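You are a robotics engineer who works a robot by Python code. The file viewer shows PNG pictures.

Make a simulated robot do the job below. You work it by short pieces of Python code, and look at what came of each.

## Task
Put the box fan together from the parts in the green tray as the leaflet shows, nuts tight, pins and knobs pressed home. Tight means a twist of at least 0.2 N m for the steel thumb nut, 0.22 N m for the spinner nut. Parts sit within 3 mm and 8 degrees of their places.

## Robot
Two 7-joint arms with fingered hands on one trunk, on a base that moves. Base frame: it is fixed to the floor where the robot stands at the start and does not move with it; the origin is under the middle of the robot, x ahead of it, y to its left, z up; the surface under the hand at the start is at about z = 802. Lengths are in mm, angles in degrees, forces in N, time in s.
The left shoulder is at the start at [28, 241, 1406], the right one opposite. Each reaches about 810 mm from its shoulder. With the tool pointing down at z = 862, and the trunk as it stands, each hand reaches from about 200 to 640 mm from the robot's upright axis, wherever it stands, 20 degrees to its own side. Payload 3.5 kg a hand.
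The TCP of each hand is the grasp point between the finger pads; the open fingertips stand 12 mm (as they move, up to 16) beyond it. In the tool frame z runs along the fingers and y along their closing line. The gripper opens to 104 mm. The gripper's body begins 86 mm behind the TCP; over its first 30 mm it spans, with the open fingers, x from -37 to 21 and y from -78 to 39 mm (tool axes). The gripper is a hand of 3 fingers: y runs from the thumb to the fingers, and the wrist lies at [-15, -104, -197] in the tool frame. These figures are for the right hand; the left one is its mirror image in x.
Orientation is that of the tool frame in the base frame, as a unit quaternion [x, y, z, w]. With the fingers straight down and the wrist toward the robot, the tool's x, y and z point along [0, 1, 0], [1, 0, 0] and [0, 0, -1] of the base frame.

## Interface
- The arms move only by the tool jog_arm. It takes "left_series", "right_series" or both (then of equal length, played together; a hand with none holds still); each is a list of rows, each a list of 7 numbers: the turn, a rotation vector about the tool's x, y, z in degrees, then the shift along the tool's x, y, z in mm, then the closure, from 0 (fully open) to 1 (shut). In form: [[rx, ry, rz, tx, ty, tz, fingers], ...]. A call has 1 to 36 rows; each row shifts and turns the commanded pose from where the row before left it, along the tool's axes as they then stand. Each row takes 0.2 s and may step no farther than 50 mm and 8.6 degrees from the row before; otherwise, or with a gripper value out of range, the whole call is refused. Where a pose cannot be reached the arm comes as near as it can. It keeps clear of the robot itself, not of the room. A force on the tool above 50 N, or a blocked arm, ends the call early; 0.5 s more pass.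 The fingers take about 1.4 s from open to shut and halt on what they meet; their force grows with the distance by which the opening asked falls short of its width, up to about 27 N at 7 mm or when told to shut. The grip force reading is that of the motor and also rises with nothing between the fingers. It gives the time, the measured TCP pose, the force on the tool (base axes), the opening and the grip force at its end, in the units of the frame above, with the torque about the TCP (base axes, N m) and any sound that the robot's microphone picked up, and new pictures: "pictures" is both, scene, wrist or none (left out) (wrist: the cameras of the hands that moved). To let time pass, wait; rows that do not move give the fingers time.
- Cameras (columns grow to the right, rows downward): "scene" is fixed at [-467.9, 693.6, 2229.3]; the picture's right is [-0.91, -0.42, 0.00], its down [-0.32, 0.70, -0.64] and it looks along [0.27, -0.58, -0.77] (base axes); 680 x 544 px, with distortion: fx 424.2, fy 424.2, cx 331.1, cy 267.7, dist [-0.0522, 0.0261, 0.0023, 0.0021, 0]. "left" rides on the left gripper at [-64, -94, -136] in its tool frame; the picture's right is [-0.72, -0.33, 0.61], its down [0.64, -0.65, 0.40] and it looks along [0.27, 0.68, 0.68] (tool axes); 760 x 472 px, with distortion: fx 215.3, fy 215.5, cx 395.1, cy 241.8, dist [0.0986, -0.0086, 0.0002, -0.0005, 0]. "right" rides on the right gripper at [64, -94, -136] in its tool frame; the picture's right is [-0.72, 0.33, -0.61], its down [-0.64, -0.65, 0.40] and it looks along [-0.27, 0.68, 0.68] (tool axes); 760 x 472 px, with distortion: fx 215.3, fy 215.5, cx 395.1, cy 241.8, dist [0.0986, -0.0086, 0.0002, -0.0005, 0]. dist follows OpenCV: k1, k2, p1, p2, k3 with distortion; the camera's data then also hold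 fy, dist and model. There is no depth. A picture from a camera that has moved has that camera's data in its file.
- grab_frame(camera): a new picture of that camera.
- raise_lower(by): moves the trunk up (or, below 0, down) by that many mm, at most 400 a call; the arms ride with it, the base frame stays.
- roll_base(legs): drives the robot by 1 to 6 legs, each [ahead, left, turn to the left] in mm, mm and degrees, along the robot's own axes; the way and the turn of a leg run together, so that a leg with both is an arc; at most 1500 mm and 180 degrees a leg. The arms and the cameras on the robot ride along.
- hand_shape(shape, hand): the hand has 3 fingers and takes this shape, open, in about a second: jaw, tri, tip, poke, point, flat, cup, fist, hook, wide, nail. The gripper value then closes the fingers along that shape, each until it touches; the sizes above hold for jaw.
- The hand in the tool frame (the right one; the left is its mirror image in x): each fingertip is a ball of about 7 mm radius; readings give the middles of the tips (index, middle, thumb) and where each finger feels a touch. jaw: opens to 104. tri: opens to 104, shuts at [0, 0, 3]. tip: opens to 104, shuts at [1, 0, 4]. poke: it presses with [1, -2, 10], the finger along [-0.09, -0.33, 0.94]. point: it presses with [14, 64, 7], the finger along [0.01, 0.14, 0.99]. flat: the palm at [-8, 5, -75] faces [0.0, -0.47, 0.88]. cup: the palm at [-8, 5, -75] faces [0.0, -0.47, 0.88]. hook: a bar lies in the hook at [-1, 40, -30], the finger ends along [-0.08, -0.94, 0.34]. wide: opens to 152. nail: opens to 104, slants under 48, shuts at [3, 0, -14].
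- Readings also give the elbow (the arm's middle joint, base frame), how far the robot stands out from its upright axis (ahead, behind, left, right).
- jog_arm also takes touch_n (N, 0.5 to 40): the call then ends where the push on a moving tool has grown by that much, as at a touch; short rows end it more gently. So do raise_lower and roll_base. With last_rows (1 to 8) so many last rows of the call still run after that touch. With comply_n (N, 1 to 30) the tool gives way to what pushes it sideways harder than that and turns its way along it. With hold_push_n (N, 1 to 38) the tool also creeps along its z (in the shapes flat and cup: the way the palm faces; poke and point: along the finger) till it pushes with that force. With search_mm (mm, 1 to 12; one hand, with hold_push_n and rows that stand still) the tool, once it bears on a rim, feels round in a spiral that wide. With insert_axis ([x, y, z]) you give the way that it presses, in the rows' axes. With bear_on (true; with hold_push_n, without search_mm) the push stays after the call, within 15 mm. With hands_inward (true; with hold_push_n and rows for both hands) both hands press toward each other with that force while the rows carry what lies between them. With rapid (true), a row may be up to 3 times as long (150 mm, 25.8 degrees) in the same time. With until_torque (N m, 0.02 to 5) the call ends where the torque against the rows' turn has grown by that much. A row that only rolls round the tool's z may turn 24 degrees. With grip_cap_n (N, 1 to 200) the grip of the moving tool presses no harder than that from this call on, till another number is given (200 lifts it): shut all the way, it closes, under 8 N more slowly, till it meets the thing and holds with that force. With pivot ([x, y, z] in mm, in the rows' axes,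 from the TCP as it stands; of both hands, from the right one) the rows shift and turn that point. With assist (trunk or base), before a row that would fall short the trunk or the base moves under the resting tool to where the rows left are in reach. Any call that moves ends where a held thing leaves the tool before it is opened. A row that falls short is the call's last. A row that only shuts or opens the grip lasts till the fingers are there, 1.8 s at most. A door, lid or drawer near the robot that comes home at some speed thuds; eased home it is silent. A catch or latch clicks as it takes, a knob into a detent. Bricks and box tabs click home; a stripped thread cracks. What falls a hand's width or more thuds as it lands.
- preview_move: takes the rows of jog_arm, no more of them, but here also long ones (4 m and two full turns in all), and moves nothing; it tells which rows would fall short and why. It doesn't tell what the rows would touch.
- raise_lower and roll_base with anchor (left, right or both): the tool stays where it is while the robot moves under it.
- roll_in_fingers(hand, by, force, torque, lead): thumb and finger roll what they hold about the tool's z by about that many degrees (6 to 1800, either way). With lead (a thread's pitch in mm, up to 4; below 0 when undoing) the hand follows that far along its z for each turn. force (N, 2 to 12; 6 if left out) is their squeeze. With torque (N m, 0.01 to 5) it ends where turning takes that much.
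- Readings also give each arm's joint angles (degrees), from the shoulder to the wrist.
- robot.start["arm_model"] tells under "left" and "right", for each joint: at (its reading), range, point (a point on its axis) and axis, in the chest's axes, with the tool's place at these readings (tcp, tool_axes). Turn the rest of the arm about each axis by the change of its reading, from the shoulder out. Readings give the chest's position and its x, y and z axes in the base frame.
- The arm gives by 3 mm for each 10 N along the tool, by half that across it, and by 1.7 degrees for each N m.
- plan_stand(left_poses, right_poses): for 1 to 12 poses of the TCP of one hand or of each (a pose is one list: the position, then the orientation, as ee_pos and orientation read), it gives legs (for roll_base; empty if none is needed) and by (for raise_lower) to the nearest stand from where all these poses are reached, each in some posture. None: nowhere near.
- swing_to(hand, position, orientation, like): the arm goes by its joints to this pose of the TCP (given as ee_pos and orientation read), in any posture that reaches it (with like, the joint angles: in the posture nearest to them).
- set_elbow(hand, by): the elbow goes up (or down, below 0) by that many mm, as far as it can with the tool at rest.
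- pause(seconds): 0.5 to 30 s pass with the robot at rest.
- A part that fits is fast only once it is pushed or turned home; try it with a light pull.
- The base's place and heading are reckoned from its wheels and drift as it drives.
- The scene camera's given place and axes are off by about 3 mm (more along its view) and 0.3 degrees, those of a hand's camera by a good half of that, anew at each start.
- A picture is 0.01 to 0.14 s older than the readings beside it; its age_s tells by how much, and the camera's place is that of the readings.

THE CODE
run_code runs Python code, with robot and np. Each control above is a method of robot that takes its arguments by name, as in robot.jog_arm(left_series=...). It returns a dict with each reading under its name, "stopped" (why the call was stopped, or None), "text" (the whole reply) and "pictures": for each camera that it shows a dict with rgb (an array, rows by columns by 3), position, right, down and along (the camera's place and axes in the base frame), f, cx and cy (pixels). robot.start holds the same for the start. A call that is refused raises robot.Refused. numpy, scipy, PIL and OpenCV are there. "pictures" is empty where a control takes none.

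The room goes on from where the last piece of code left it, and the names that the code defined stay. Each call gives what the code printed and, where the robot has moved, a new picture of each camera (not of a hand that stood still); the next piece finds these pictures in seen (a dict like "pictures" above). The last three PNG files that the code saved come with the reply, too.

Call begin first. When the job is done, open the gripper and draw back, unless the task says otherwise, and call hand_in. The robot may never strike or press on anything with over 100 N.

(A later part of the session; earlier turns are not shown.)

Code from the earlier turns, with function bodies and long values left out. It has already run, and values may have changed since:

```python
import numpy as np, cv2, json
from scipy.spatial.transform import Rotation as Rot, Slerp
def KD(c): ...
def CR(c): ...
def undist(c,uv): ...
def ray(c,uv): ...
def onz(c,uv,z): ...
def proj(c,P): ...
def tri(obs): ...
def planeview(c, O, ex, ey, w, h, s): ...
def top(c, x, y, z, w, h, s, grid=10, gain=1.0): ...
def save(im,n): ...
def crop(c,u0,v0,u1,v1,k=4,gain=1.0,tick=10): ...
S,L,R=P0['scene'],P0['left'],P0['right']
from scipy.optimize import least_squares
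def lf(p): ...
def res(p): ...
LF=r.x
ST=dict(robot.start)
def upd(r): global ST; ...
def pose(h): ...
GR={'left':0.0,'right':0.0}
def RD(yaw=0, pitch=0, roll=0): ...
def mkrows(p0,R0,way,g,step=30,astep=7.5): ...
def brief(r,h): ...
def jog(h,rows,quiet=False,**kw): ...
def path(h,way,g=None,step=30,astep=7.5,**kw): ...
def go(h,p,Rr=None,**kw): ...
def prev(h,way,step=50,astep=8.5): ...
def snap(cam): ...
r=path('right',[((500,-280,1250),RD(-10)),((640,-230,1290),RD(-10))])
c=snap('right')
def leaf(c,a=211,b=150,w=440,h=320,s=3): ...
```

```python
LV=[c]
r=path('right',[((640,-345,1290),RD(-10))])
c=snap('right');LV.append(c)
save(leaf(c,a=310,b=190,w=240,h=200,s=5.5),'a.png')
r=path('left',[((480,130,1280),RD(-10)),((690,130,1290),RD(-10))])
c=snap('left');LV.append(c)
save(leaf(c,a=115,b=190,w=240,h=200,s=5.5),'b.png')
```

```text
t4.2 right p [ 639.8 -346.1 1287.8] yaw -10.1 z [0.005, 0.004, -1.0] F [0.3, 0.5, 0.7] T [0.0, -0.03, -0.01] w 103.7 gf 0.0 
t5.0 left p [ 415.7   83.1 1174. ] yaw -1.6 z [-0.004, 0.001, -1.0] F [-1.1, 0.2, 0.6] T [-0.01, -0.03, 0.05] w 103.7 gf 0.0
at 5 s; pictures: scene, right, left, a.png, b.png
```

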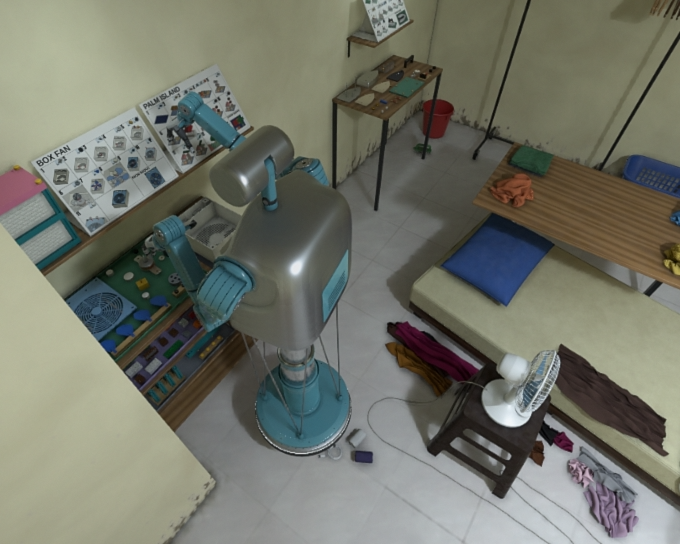

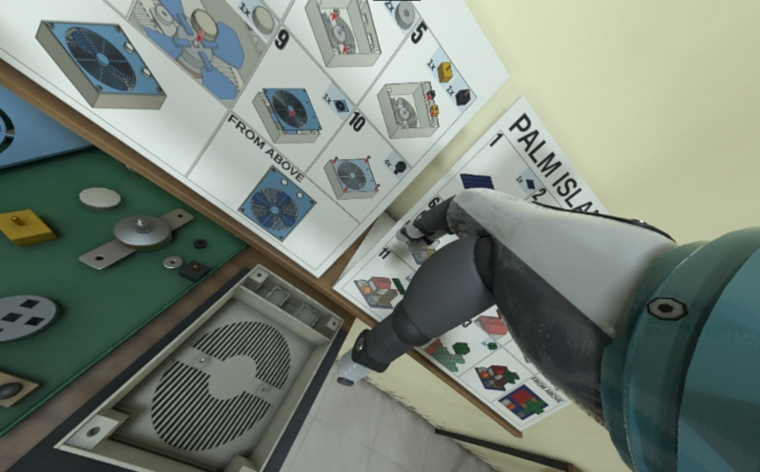

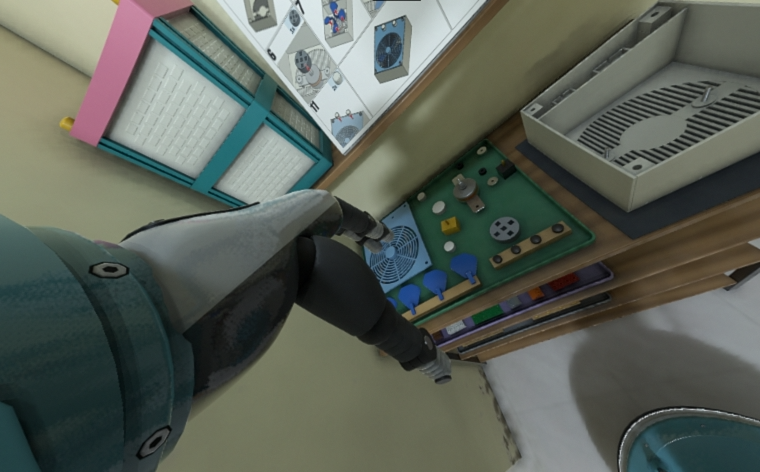

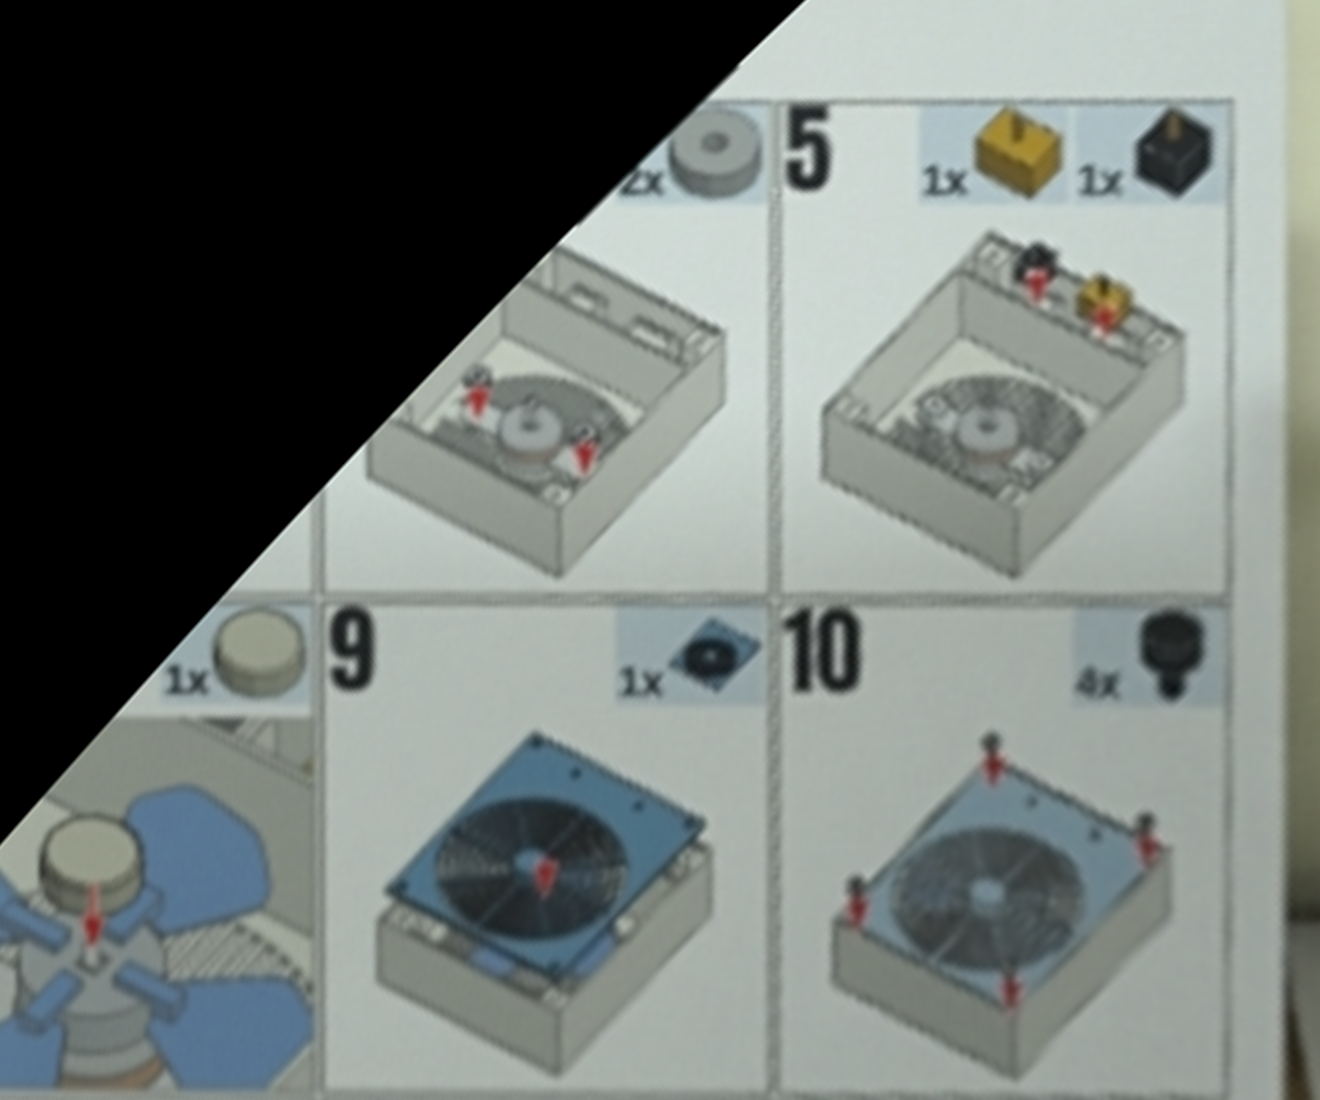

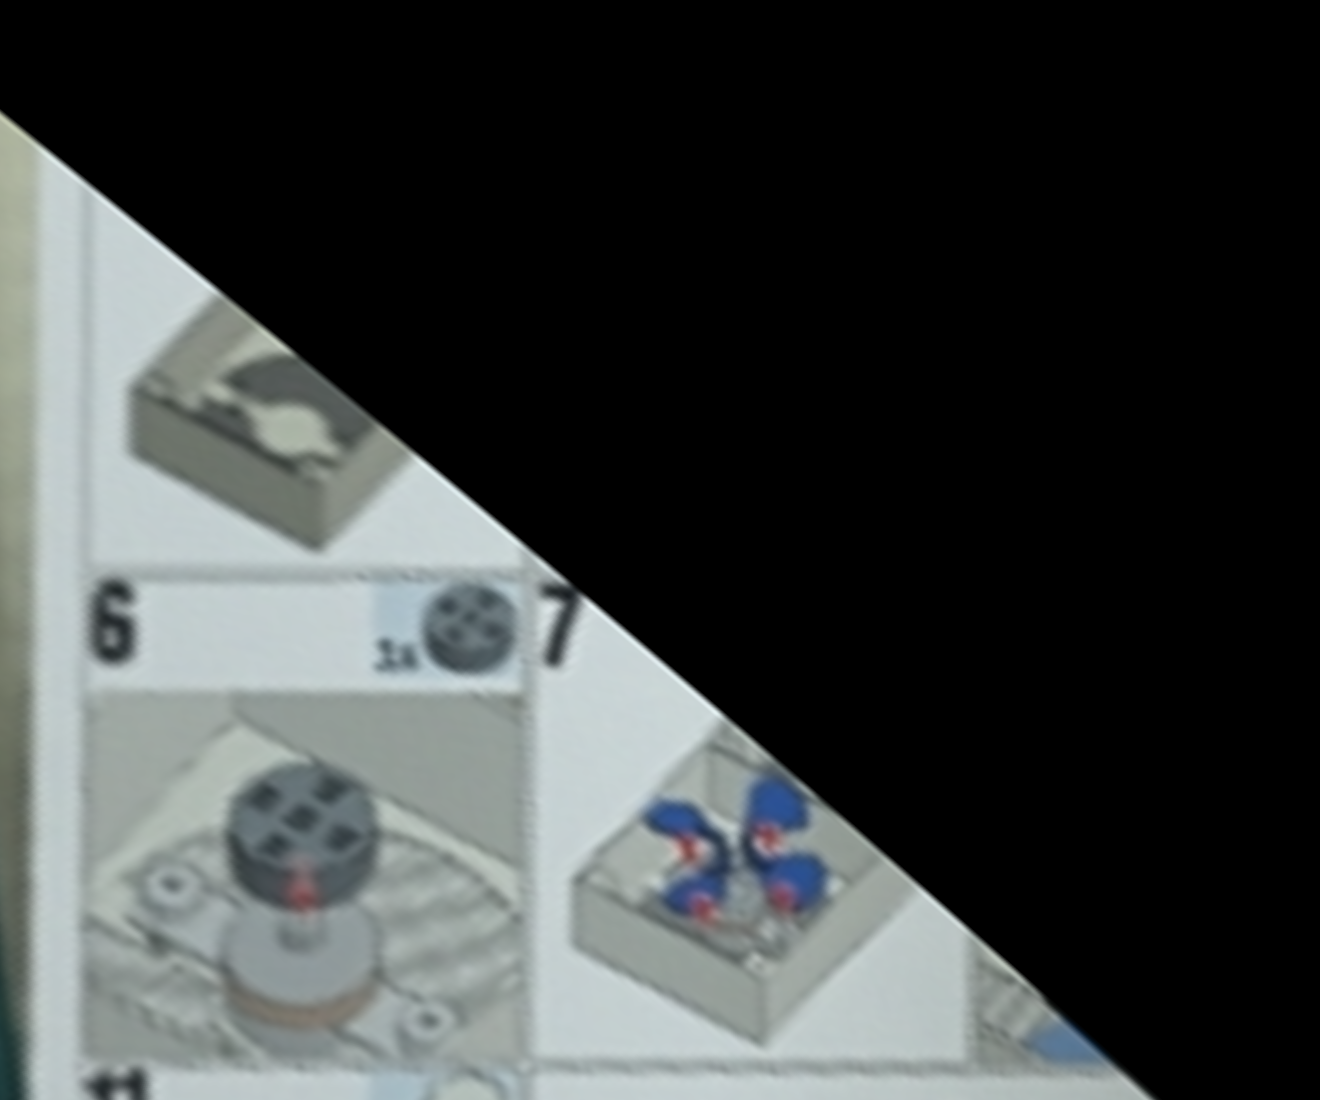

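```python
print(r['text']); print([k for k in r])
```

```text
time_s: 5.0
left_ee_pos: [415.7, 83.1, 1174.0]
left_orientation: [0.717, 0.697, -0.001, -0.002]
left_contact_force: [-1.1, 0.2, 0.6]
left_wrist_torque: [-0.01, -0.03, 0.05]
left_grip_width: 103.7
left_grip_force: 0.0
left_shape: jaw
left_fingertips: [[-6.1, 57.9, 3.0], [10.8, 58.4, 4.3], [0.4, -58.5, 2.2]]
left_joint angles: [24.2, -9.6, -24.7, 125.4, -15.0, -115.2, 14.6]
left_elbow: [164.8, 180.6, 1141.7]
left hand out of reach, approached as far as the arm can: row 2 (row 2: the arm would meet the robot's body; short by 26.0 mm and 2.0 degrees)
right_ee_pos: [639.9, -345.6, 1288.1]
right_orientation: [0.768, 0.641, 0.002, 0.002]
right_contact_force: [-0.1, 0.8, -0.3]
right_wrist_torque: [-0.05, 0.03, -0.02]
right_grip_width: 103.7
right_grip_force: 0.0
right_shape: jaw
right_fingertips: [[6.7, 57.7, 3.0], [-11.3, 60.3, 4.2], [-0.3, -58.4, 2.1]]
right_joint angles: [69.9, 22.1, -15.6, 64.5, 20.6, -92.7, 11.6]
right_elbow: [300.4, -345.8, 1329.2]
left joints allow a turn about the tool's z of: [240.0, 0.0]
trunk travel left (down, up): [-501.0, 253.0]
robot x, y, heading: [-1.7, -0.5, 0.0]
stands out: [714.0, 240.0, 302.0, 412.0]
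chest position: [9.4, 0.3, 1406.3]
chest axes: [[0.9997, 0.0, -0.0226], [0.0, 1.0, -0.0003], [0.0226, 0.0003, 0.9997]]
['stopped', 'text', 'time_s', 'left_ee_pos', 'left_orientation', 'left_contact_force', 'left_wrist_torque', 'left_grip_width', 'left_grip_force', 'left_shape', 'left_fingertips', 'left_joint angles', 'left_elbow', 'left hand out of reach, approached as far as the arm can', 'right_ee_pos', 'right_orientation', 'right_contact_force', 'right_wrist_torque', 'right_grip_width', 'right_grip_force', 'right_shape', 'right_fingertips', 'right_joint angles', 'right_elbow', "left joints allow a turn about the tool's z of", 'trunk travel left (down, up)', 'robot x, y, heading', 'stands out', 'chest position', 'chest axes', 'pictures']
at 5 s; pictures: none, as the robot has not moved
```

```python
STD=set(['stopped','text','time_s','trunk travel left (down, up)','robot x, y, heading','stands out','chest position','chest axes','pictures','arm_model']+[h+'_'+k for h in('left','right') for k in ['ee_pos','orientation','contact_force','wrist_torque','grip_width','grip_force','shape','fingertips','joint angles','elbow']]+[h+" joints allow a turn about the tool's z of" for h in('left','right')])
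def brief(r,h):
    p,Rr=np.array(r[h+'_ee_pos']),Rot.from_quat(r[h+'_orientation'])
    M=Rr.as_matrix()
    print('t%.1f'%r['time_s'],h,'p',p,'yaw %.1f'%np.degrees(np.arctan2(M[1,1],M[0,1])),'z',np.round(M[:,2],3).tolist(),'F',r[h+'_contact_force'],'T',r[h+'_wrist_torque'],'w',r[h+'_grip_width'],'gf',r[h+'_grip_force'],'STOP:'+str(r['stopped']) if r['stopped'] else '')
    for ln in r['text'].split('\n'):
        if ln.split(':')[0] not in STD: print('    >>',ln)
def short(r): return any('out of reach' in k for k in r)
def jog(h,rows,quiet=False,**kw):
    r=None
    for i in range(0,len(rows),36):
        r=upd(robot.jog_arm(**{h+'_series':rows[i:i+36]},**kw))
        if r['stopped'] or short(r): break
    GR[h]=rows[-1][6]
    if not quiet or short(r): brief(r,h)
    return r
way=[((560,120,1190),RD(-10)),((640,130,1280),RD(-10)),((690,130,1300),RD(-10,10))]
q=prev('left',way)
if 'every row' in q['text']:
    r=path('left',way)
    c=snap('left');LV.append(c)
    save(leaf(c,a=115,b=190,w=240,h=200,s=5.5),'b.png')
```

```text
every row is in reach
left fingertips at the last pose, as now bent (base frame): [[745.0, 114.0, 1308.0], [749.0, 130.0, 1307.0], [632.0, 140.0, 1288.0]]
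t8.0 left p [ 687.4  129.1 1301. ] yaw -9.8 z [0.175, -0.035, -0.984] F [-0.3, 0.5, 0.8] T [0.02, 0.0, -0.03] w 103.8 gf 0.0
at 8 s; pictures: scene, left, b.png
```

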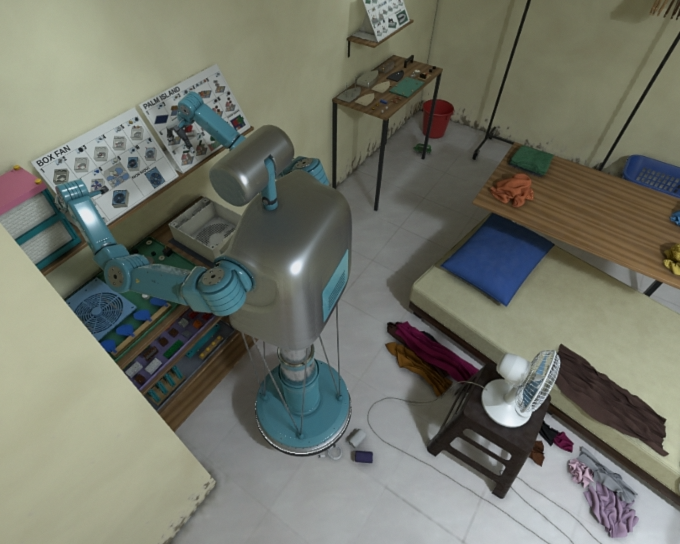

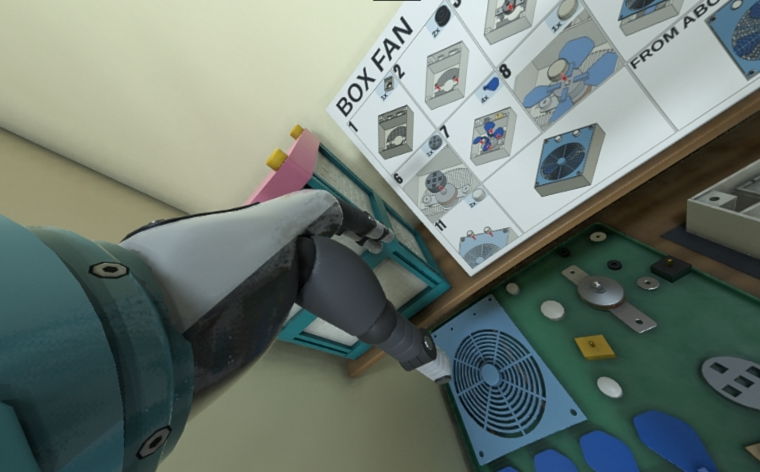

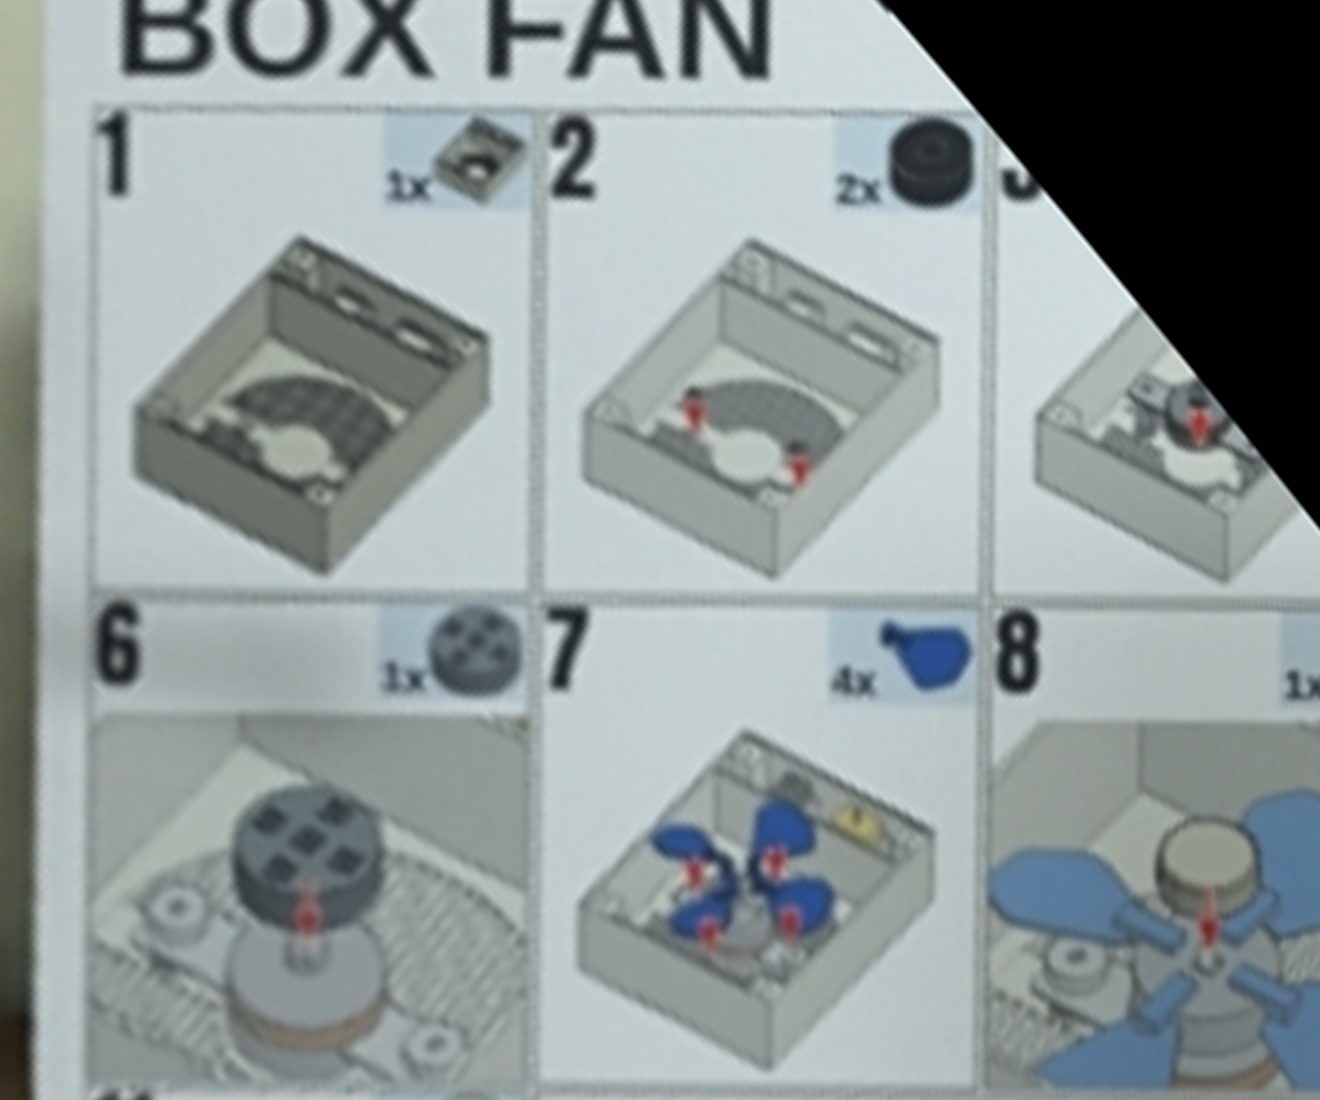

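```python
way=[((720,40,1310),RD(-10,10))]
q=prev('left',way)
if 'every row' in q['text']:
    r=path('left',way)
    c=snap('left');LV.append(c)
    save(leaf(c,a=170,b=180,w=180,h=180,s=7),'a.png')
way=[((700,-60,1290),RD(-10,10))]
q=prev('left',way)
if 'every row' in q['text']:
    r=path('left',way)
    c=snap('left');LV.append(c)
    save(leaf(c,a=290,b=180,w=260,h=190,s=5.5),'b.png')
```

```text
left hand would fall short: row 2 (row 2: the arm is stretched; short by 11.0 mm and 0.0 degrees; no clear posture reaches the last pose from here; it does with the base 100.0 mm ahead and 0.0 to the left; it does with the tool turned by [17.0, -25.0, 4.0] degrees about the base axes; with assist the robot looks for a place from which the rows are in reach)
left fingertips at the last pose, as now bent (base frame): [[777.0, 24.0, 1316.0], [781.0, 41.0, 1315.0], [664.0, 51.0, 1297.0]]
left hand would fall short: row 4 (row 4: the arm is stretched; short by 45.0 mm and 0.0 degrees; no clear posture reaches the last pose from here; it does with the base 100.0 mm ahead and 0.0 to the left; it does with the tool turned by [-5.0, -30.0, 0.0] degrees about the base axes; with assist the robot looks for a place from which the rows are in reach)
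left fingertips at the last pose, as now bent (base frame): [[757.0, -75.0, 1296.0], [761.0, -59.0, 1295.0], [644.0, -49.0, 1276.0]]
at 8 s; pictures: scene
```

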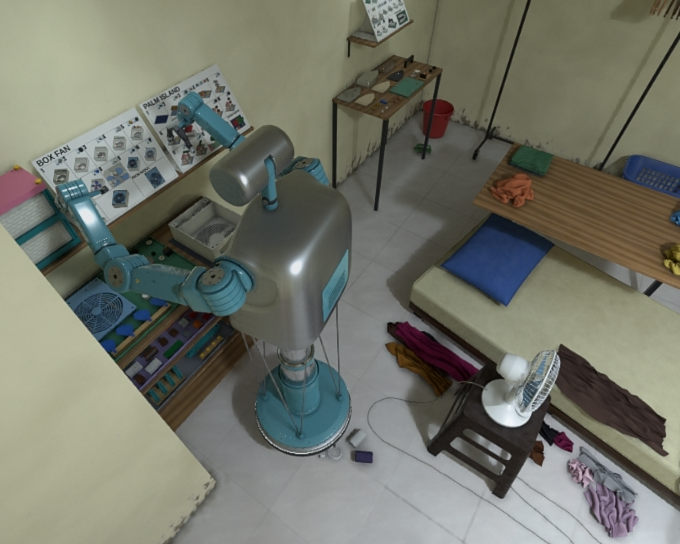

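```python
way=[((690,20,1290),RD(-10,15))]
q=prev('left',way)
if 'every row' in q['text']:
    r=path('left',way)
    c=snap('left');LV.append(c)
    save(leaf(c,a=210,b=180,w=260,h=190,s=5.5),'a.png')
r=path('left',[((560,150,1250),RD(-10,0)),((480,170,1100),RD(-10,0))])
r=path('right',[((520,-330,1230),RD(-10,0)),((400,-300,1060),RD(-10,0))])
```

```text
every row is in reach
left fingertips at the last pose, as now bent (base frame): [[746.0, 4.0, 1301.0], [750.0, 21.0, 1300.0], [635.0, 30.0, 1272.0]]
t9.3 left p [ 690.7   19.8 1289.3] yaw -10.3 z [0.255, -0.04, -0.966] F [0.2, 0.2, 0.2] T [0.0, -0.01, 0.01] w 103.8 gf 0.0 
t12.3 left p [ 479.6  171.4 1099.8] yaw -10.1 z [-0.0, -0.006, -1.0] F [0.7, -0.7, -0.3] T [0.03, -0.01, 0.01] w 103.8 gf 0.1 
t15.4 right p [ 399.  -297.  1059.9] yaw -10.2 z [0.008, -0.001, -1.0] F [0.0, -0.3, 0.5] T [-0.02, -0.01, 0.03] w 103.7 gf 0.0
at 15 s; pictures: scene, right, left, a.png
```

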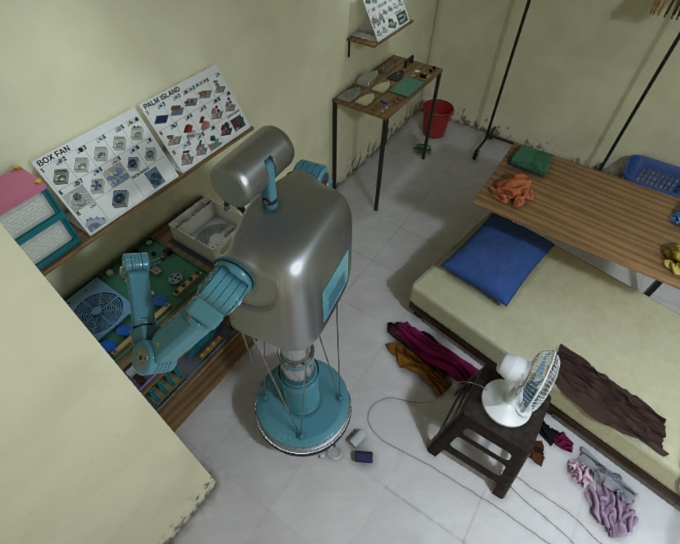

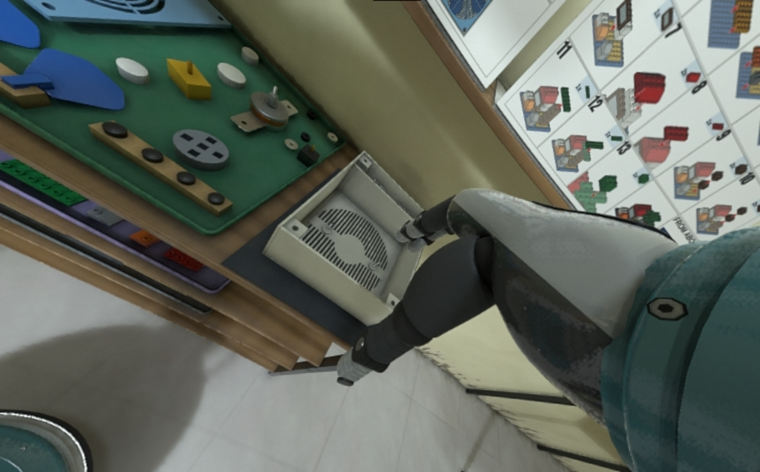

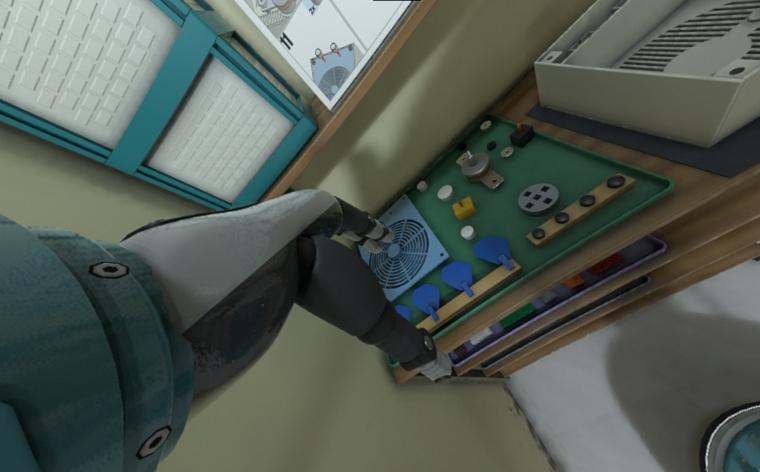

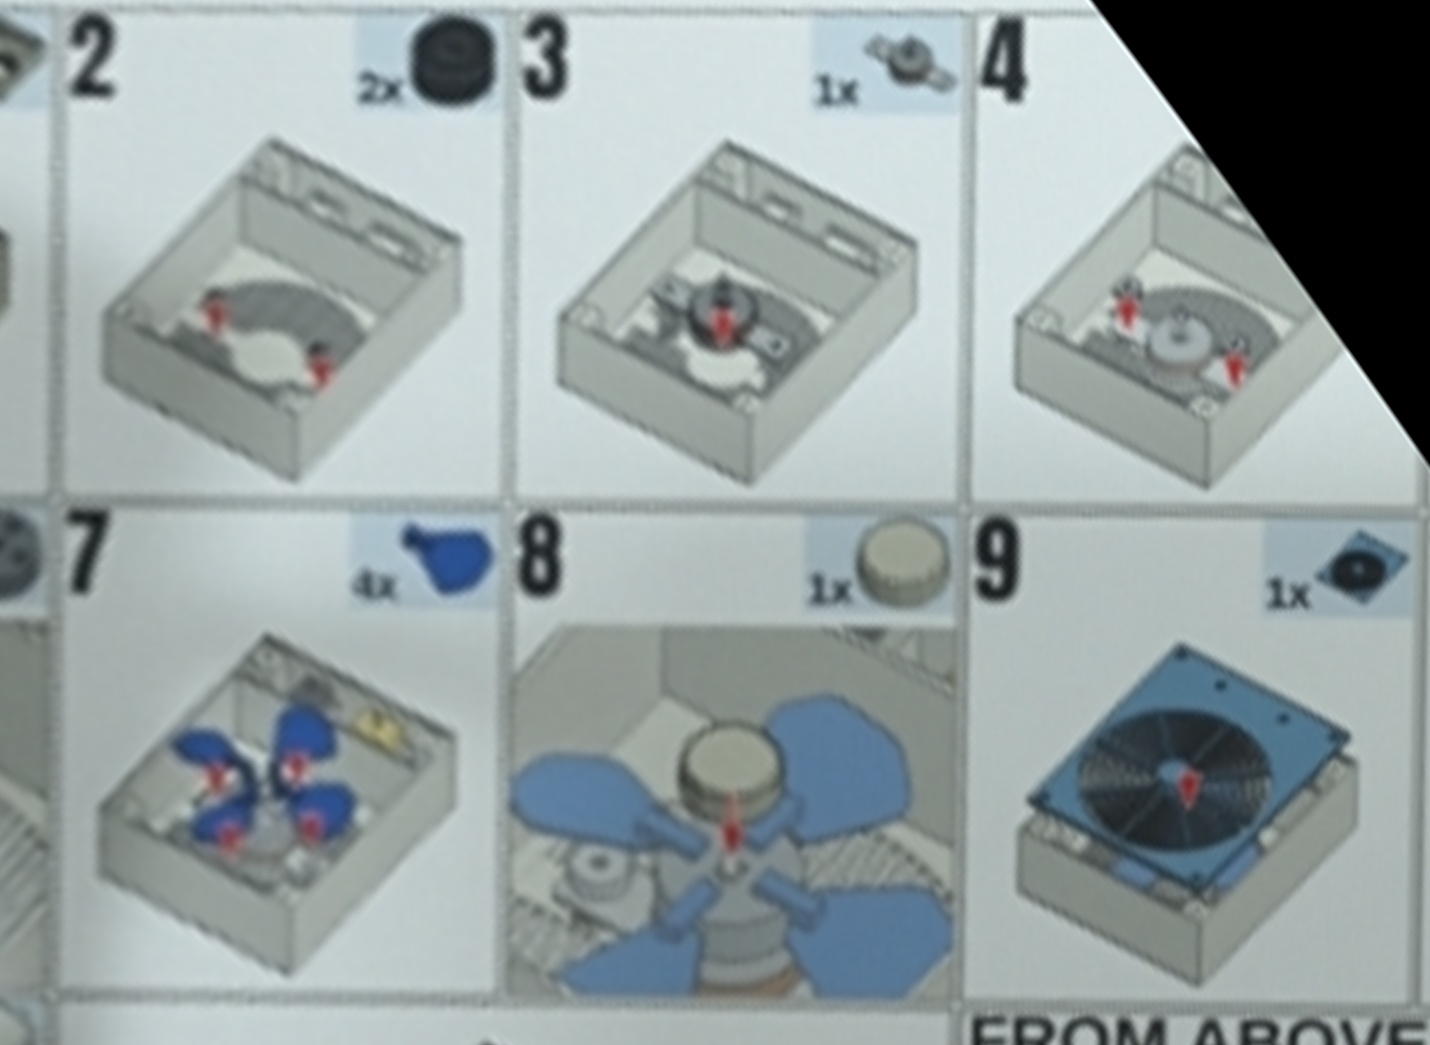

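```python
TA=np.radians(-10.5)
def uvz(P):
    P=np.array(P,float);c_,s_=np.cos(TA),np.sin(TA)
    return np.array([P[0]*c_+P[1]*s_,-P[0]*s_+P[1]*c_,P[2]])
def xyz(u,v,z):
    c_,s_=np.cos(TA),np.sin(TA)
    return np.array([u*c_-v*s_,u*s_+v*c_,z],float)
S1,L1,R1=seen['scene'],seen['left'],seen['right']
print('wall corner floor',uvz(onz(S1,(215,485),0)),uvz(onz(S1,(165,541),0)))
print('wall floor L',uvz(onz(L1,(508,378),0)),uvz(onz(L1,(555,468),0)))
print('table legs',uvz(onz(R1,(271,372),0)))
def topT(c,u,v,z,w,h,s,grid=10,gain=1.0):
    im=planeview(c,xyz(u,v,z),xyz(0,-1,0),xyz(-1,0,0),w,h,s)
    im=np.clip(im.astype(float)*gain,0,255).astype(np.uint8)
    H,W=im.shape[:2]
    if grid:
        for gy in np.arange(np.ceil((v-w/2)/grid)*grid,v+w/2,grid):
            a=int(round(W/2-(gy-v)*s-.5)); cv2.line(im,(a,0),(a,8),(255,255,0),1)
            cv2.putText(im,'%d'%gy,(a-12,20),cv2.FONT_HERSHEY_SIMPLEX,.38,(255,255,0),1)
            for gx in np.arange(np.ceil((u-h/2)/grid)*grid,u+h/2,grid):
                b=int(round(H/2-(gx-u)*s-.5)); cv2.circle(im,(a,b),1,(255,0,0),-1)
        for gx in np.arange(np.ceil((u-h/2)/grid)*grid,u+h/2,grid):
            b=int(round(H/2-(gx-u)*s-.5)); cv2.line(im,(0,b),(8,b),(255,255,0),1)
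            cv2.putText(im,'%d'%gx,(10,b+4),cv2.FONT_HERSHEY_SIMPLEX,.38,(255,255,0),1)
    return im
save(topT(L1,700,150,803,900,560,1.6,50,1.4),'a.png')
save(topT(LV[0],700,0,803,900,560,1.6,50,1.4),'b.png')
save(topT(S1,300,0,0,1800,1500,.7,100,1.2),'c.png')
```

```text
wall corner floor [158.6  517.43   0.  ] [177.55 817.99   0.  ]
wall floor L [477.89 483.08   0.  ] [221.3  514.14   0.  ]
table legs [ 489.59 -388.84    0.  ]
at 15 s; pictures: a.png, b.png, c.png
```

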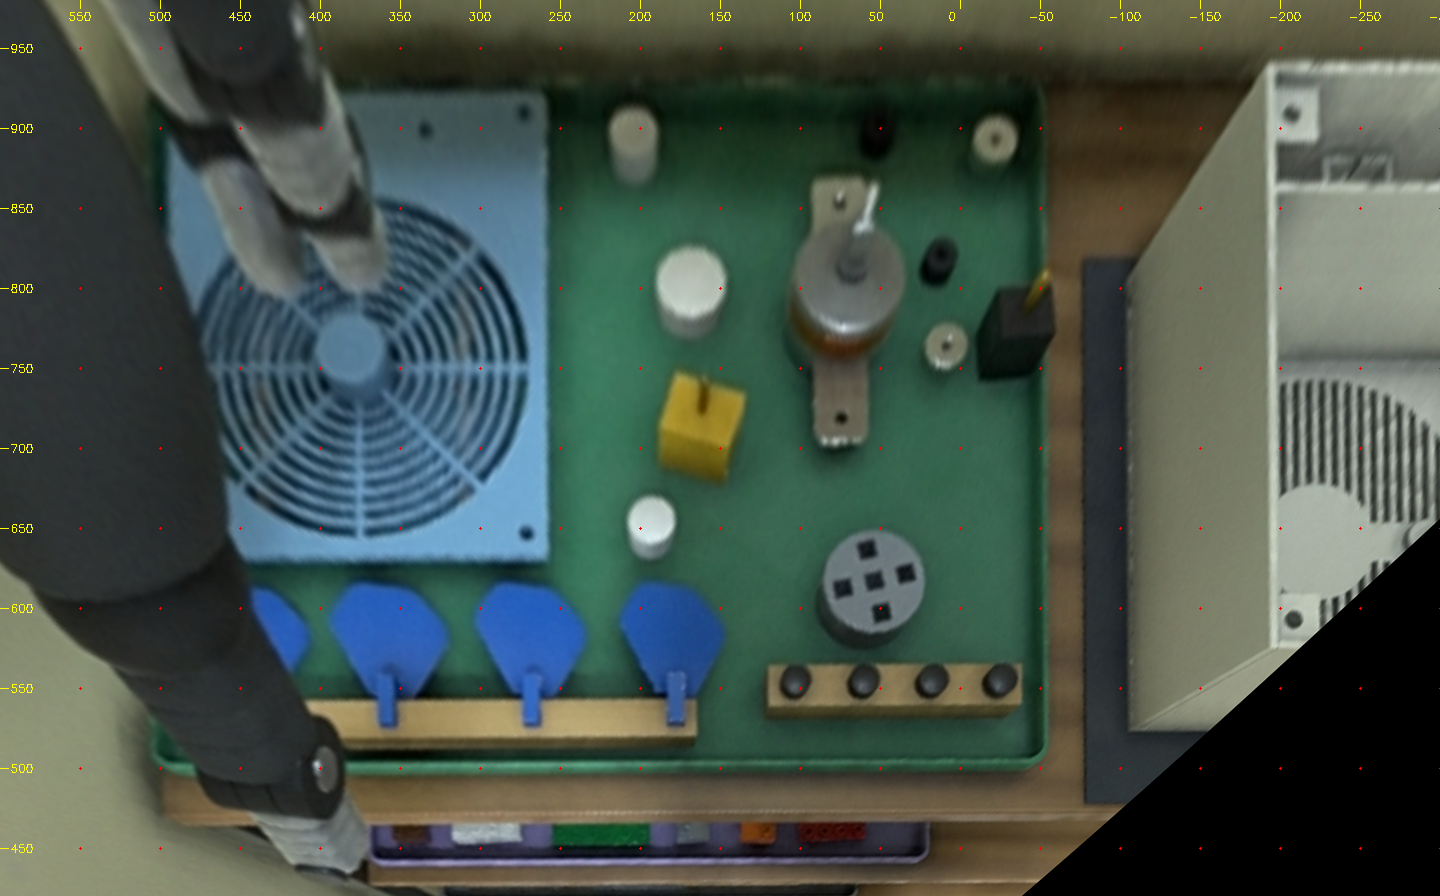

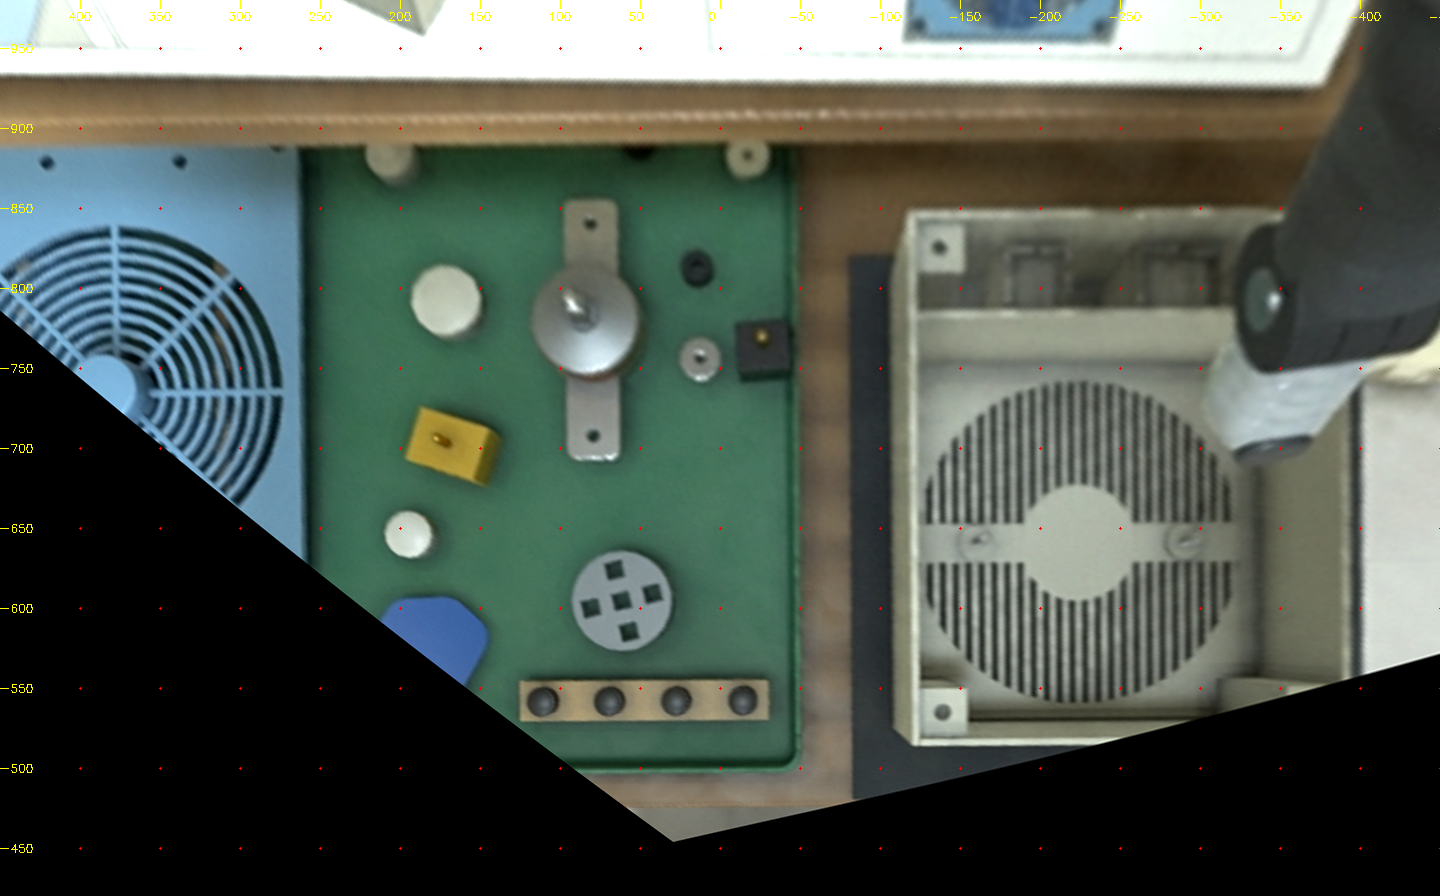

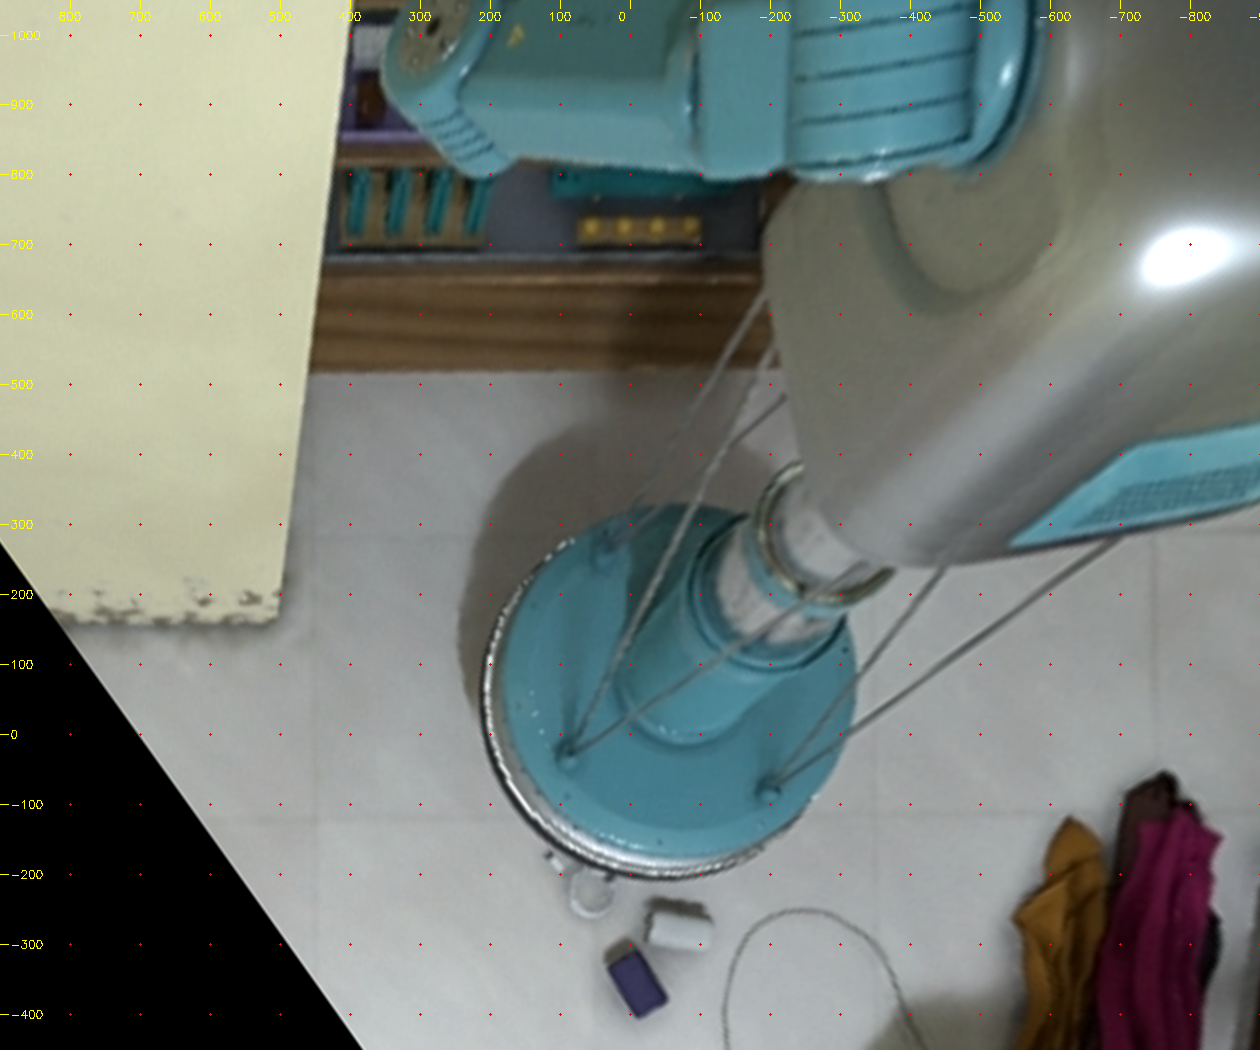

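```python
print(ST['left_elbow'],ST['right_elbow'],ST['stands out'])
r=path('left',[((400,200,1020),RD(0,0))])
r=path('right',[((400,-260,1020),RD(0,0))])
print(ST['left_elbow'],ST['right_elbow'],ST['stands out'])
```

```text
[195.2, 392.0, 1200.5] [52.6, -387.6, 1140.9] [558.0, 240.0, 464.0, 456.0]
t16.8 left p [ 400.8  198.6 1018.8] yaw -0.0 z [0.001, 0.001, -1.0] F [-0.8, -0.3, 0.3] T [0.0, 0.0, 0.01] w 103.8 gf 0.1 
t17.6 right p [ 400.3 -259.9 1019.8] yaw 0.3 z [-0.004, -0.004, -1.0] F [-0.6, -0.7, 0.1] T [-0.02, 0.0, -0.01] w 103.7 gf 0.0 
[110.8, 418.8, 1175.0] [50.5, -383.2, 1139.2] [477.0, 240.0, 495.0, 450.0]
at 18 s; pictures: scene, right, left
```

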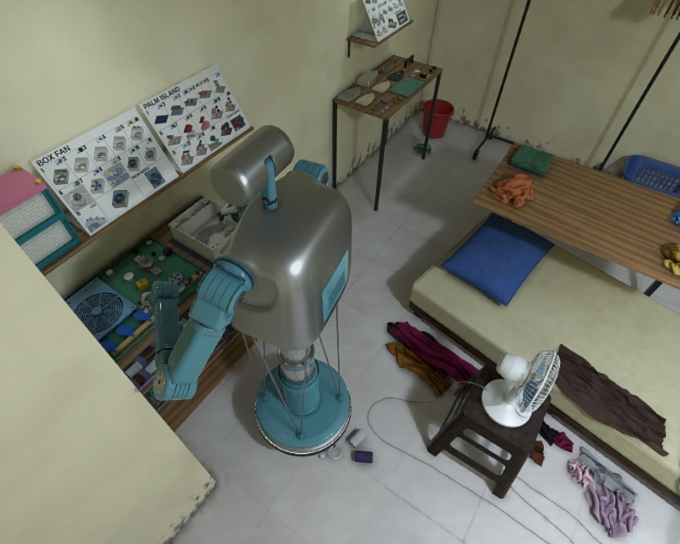

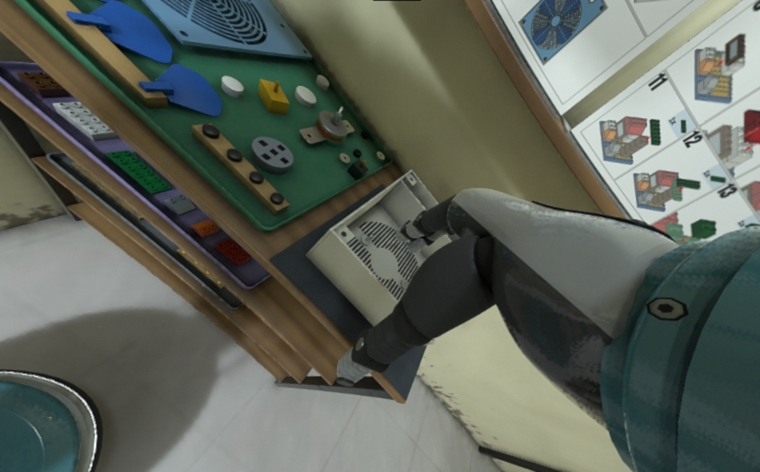

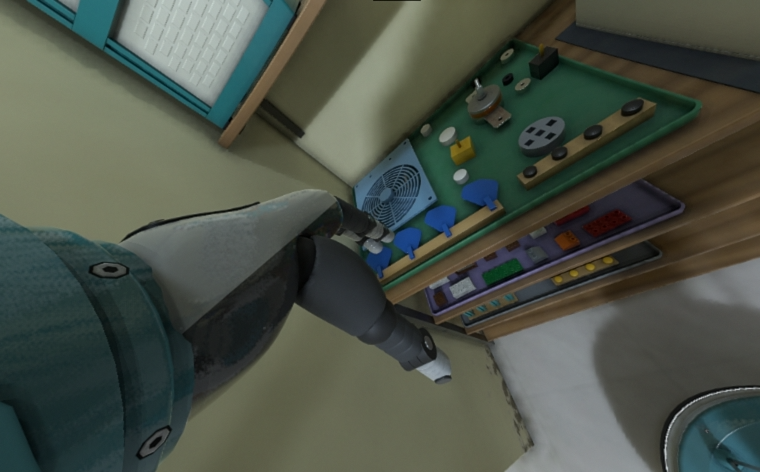

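```python
r=upd(robot.set_elbow(hand='left',by=-50)); brief(r,'left'); print(ST['left_elbow'],ST['stands out'],ST['left_joint angles'])
r=upd(robot.roll_base(legs=[[0,0,-10.5],[0,-60,0],[190,0,0]])); print(r['text'])
```

```text
t18.6 left p [ 401.3  198.5 1019.3] yaw -0.2 z [-0.001, -0.001, -1.0] F [-0.5, 0.6, 0.3] T [0.02, 0.04, 0.02] w 103.8 gf 0.1 
[70.4, 349.8, 1128.8] [477.0, 240.0, 420.0, 450.0] [4.3, 23.6, -22.4, 122.5, 5.5, -82.2, 30.8]
time_s: 21.8
left_ee_pos: [606.9, 31.8, 1017.4]
left_orientation: [0.769, 0.639, 0.001, -0.001]
left_contact_force: [0.2, 0.9, 0.2]
left_wrist_torque: [-0.03, 0.02, -0.02]
left_grip_width: 103.8
left_grip_force: 0.1
left_shape: jaw
left_fingertips: [[-6.1, 57.9, 3.0], [10.8, 58.4, 4.3], [0.4, -58.5, 2.2]]
left_joint angles: [4.2, 23.8, -22.5, 122.5, 5.4, -82.1, 31.0]
left_elbow: [306.8, 241.1, 1125.7]
right_ee_pos: [522.7, -421.0, 1019.0]
right_orientation: [0.767, 0.641, -0.001, -0.002]
right_contact_force: [-0.2, -1.4, 0.0]
right_wrist_torque: [0.02, 0.0, 0.0]
right_grip_width: 103.7
right_grip_force: 0.0
right_shape: jaw
right_fingertips: [[6.7, 57.7, 3.0], [-11.3, 60.3, 4.2], [-0.3, -58.4, 2.1]]
right_joint angles: [-0.3, 28.6, -11.6, 122.4, 14.5, -77.9, 24.2]
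right_elbow: [156.5, -475.6, 1140.1]
trunk travel left (down, up): [-501.0, 253.0]
robot x, y, heading: [174.8, -91.2, -10.5]
stands out: [477.0, 240.0, 421.0, 450.0]
chest position: [184.4, -92.7, 1406.6]
chest axes: [[0.9831, -0.1815, -0.0232], [0.1815, 0.9834, 0.0], [0.0228, -0.0042, 0.9997]]
at 22 s; pictures: scene, right, left
```

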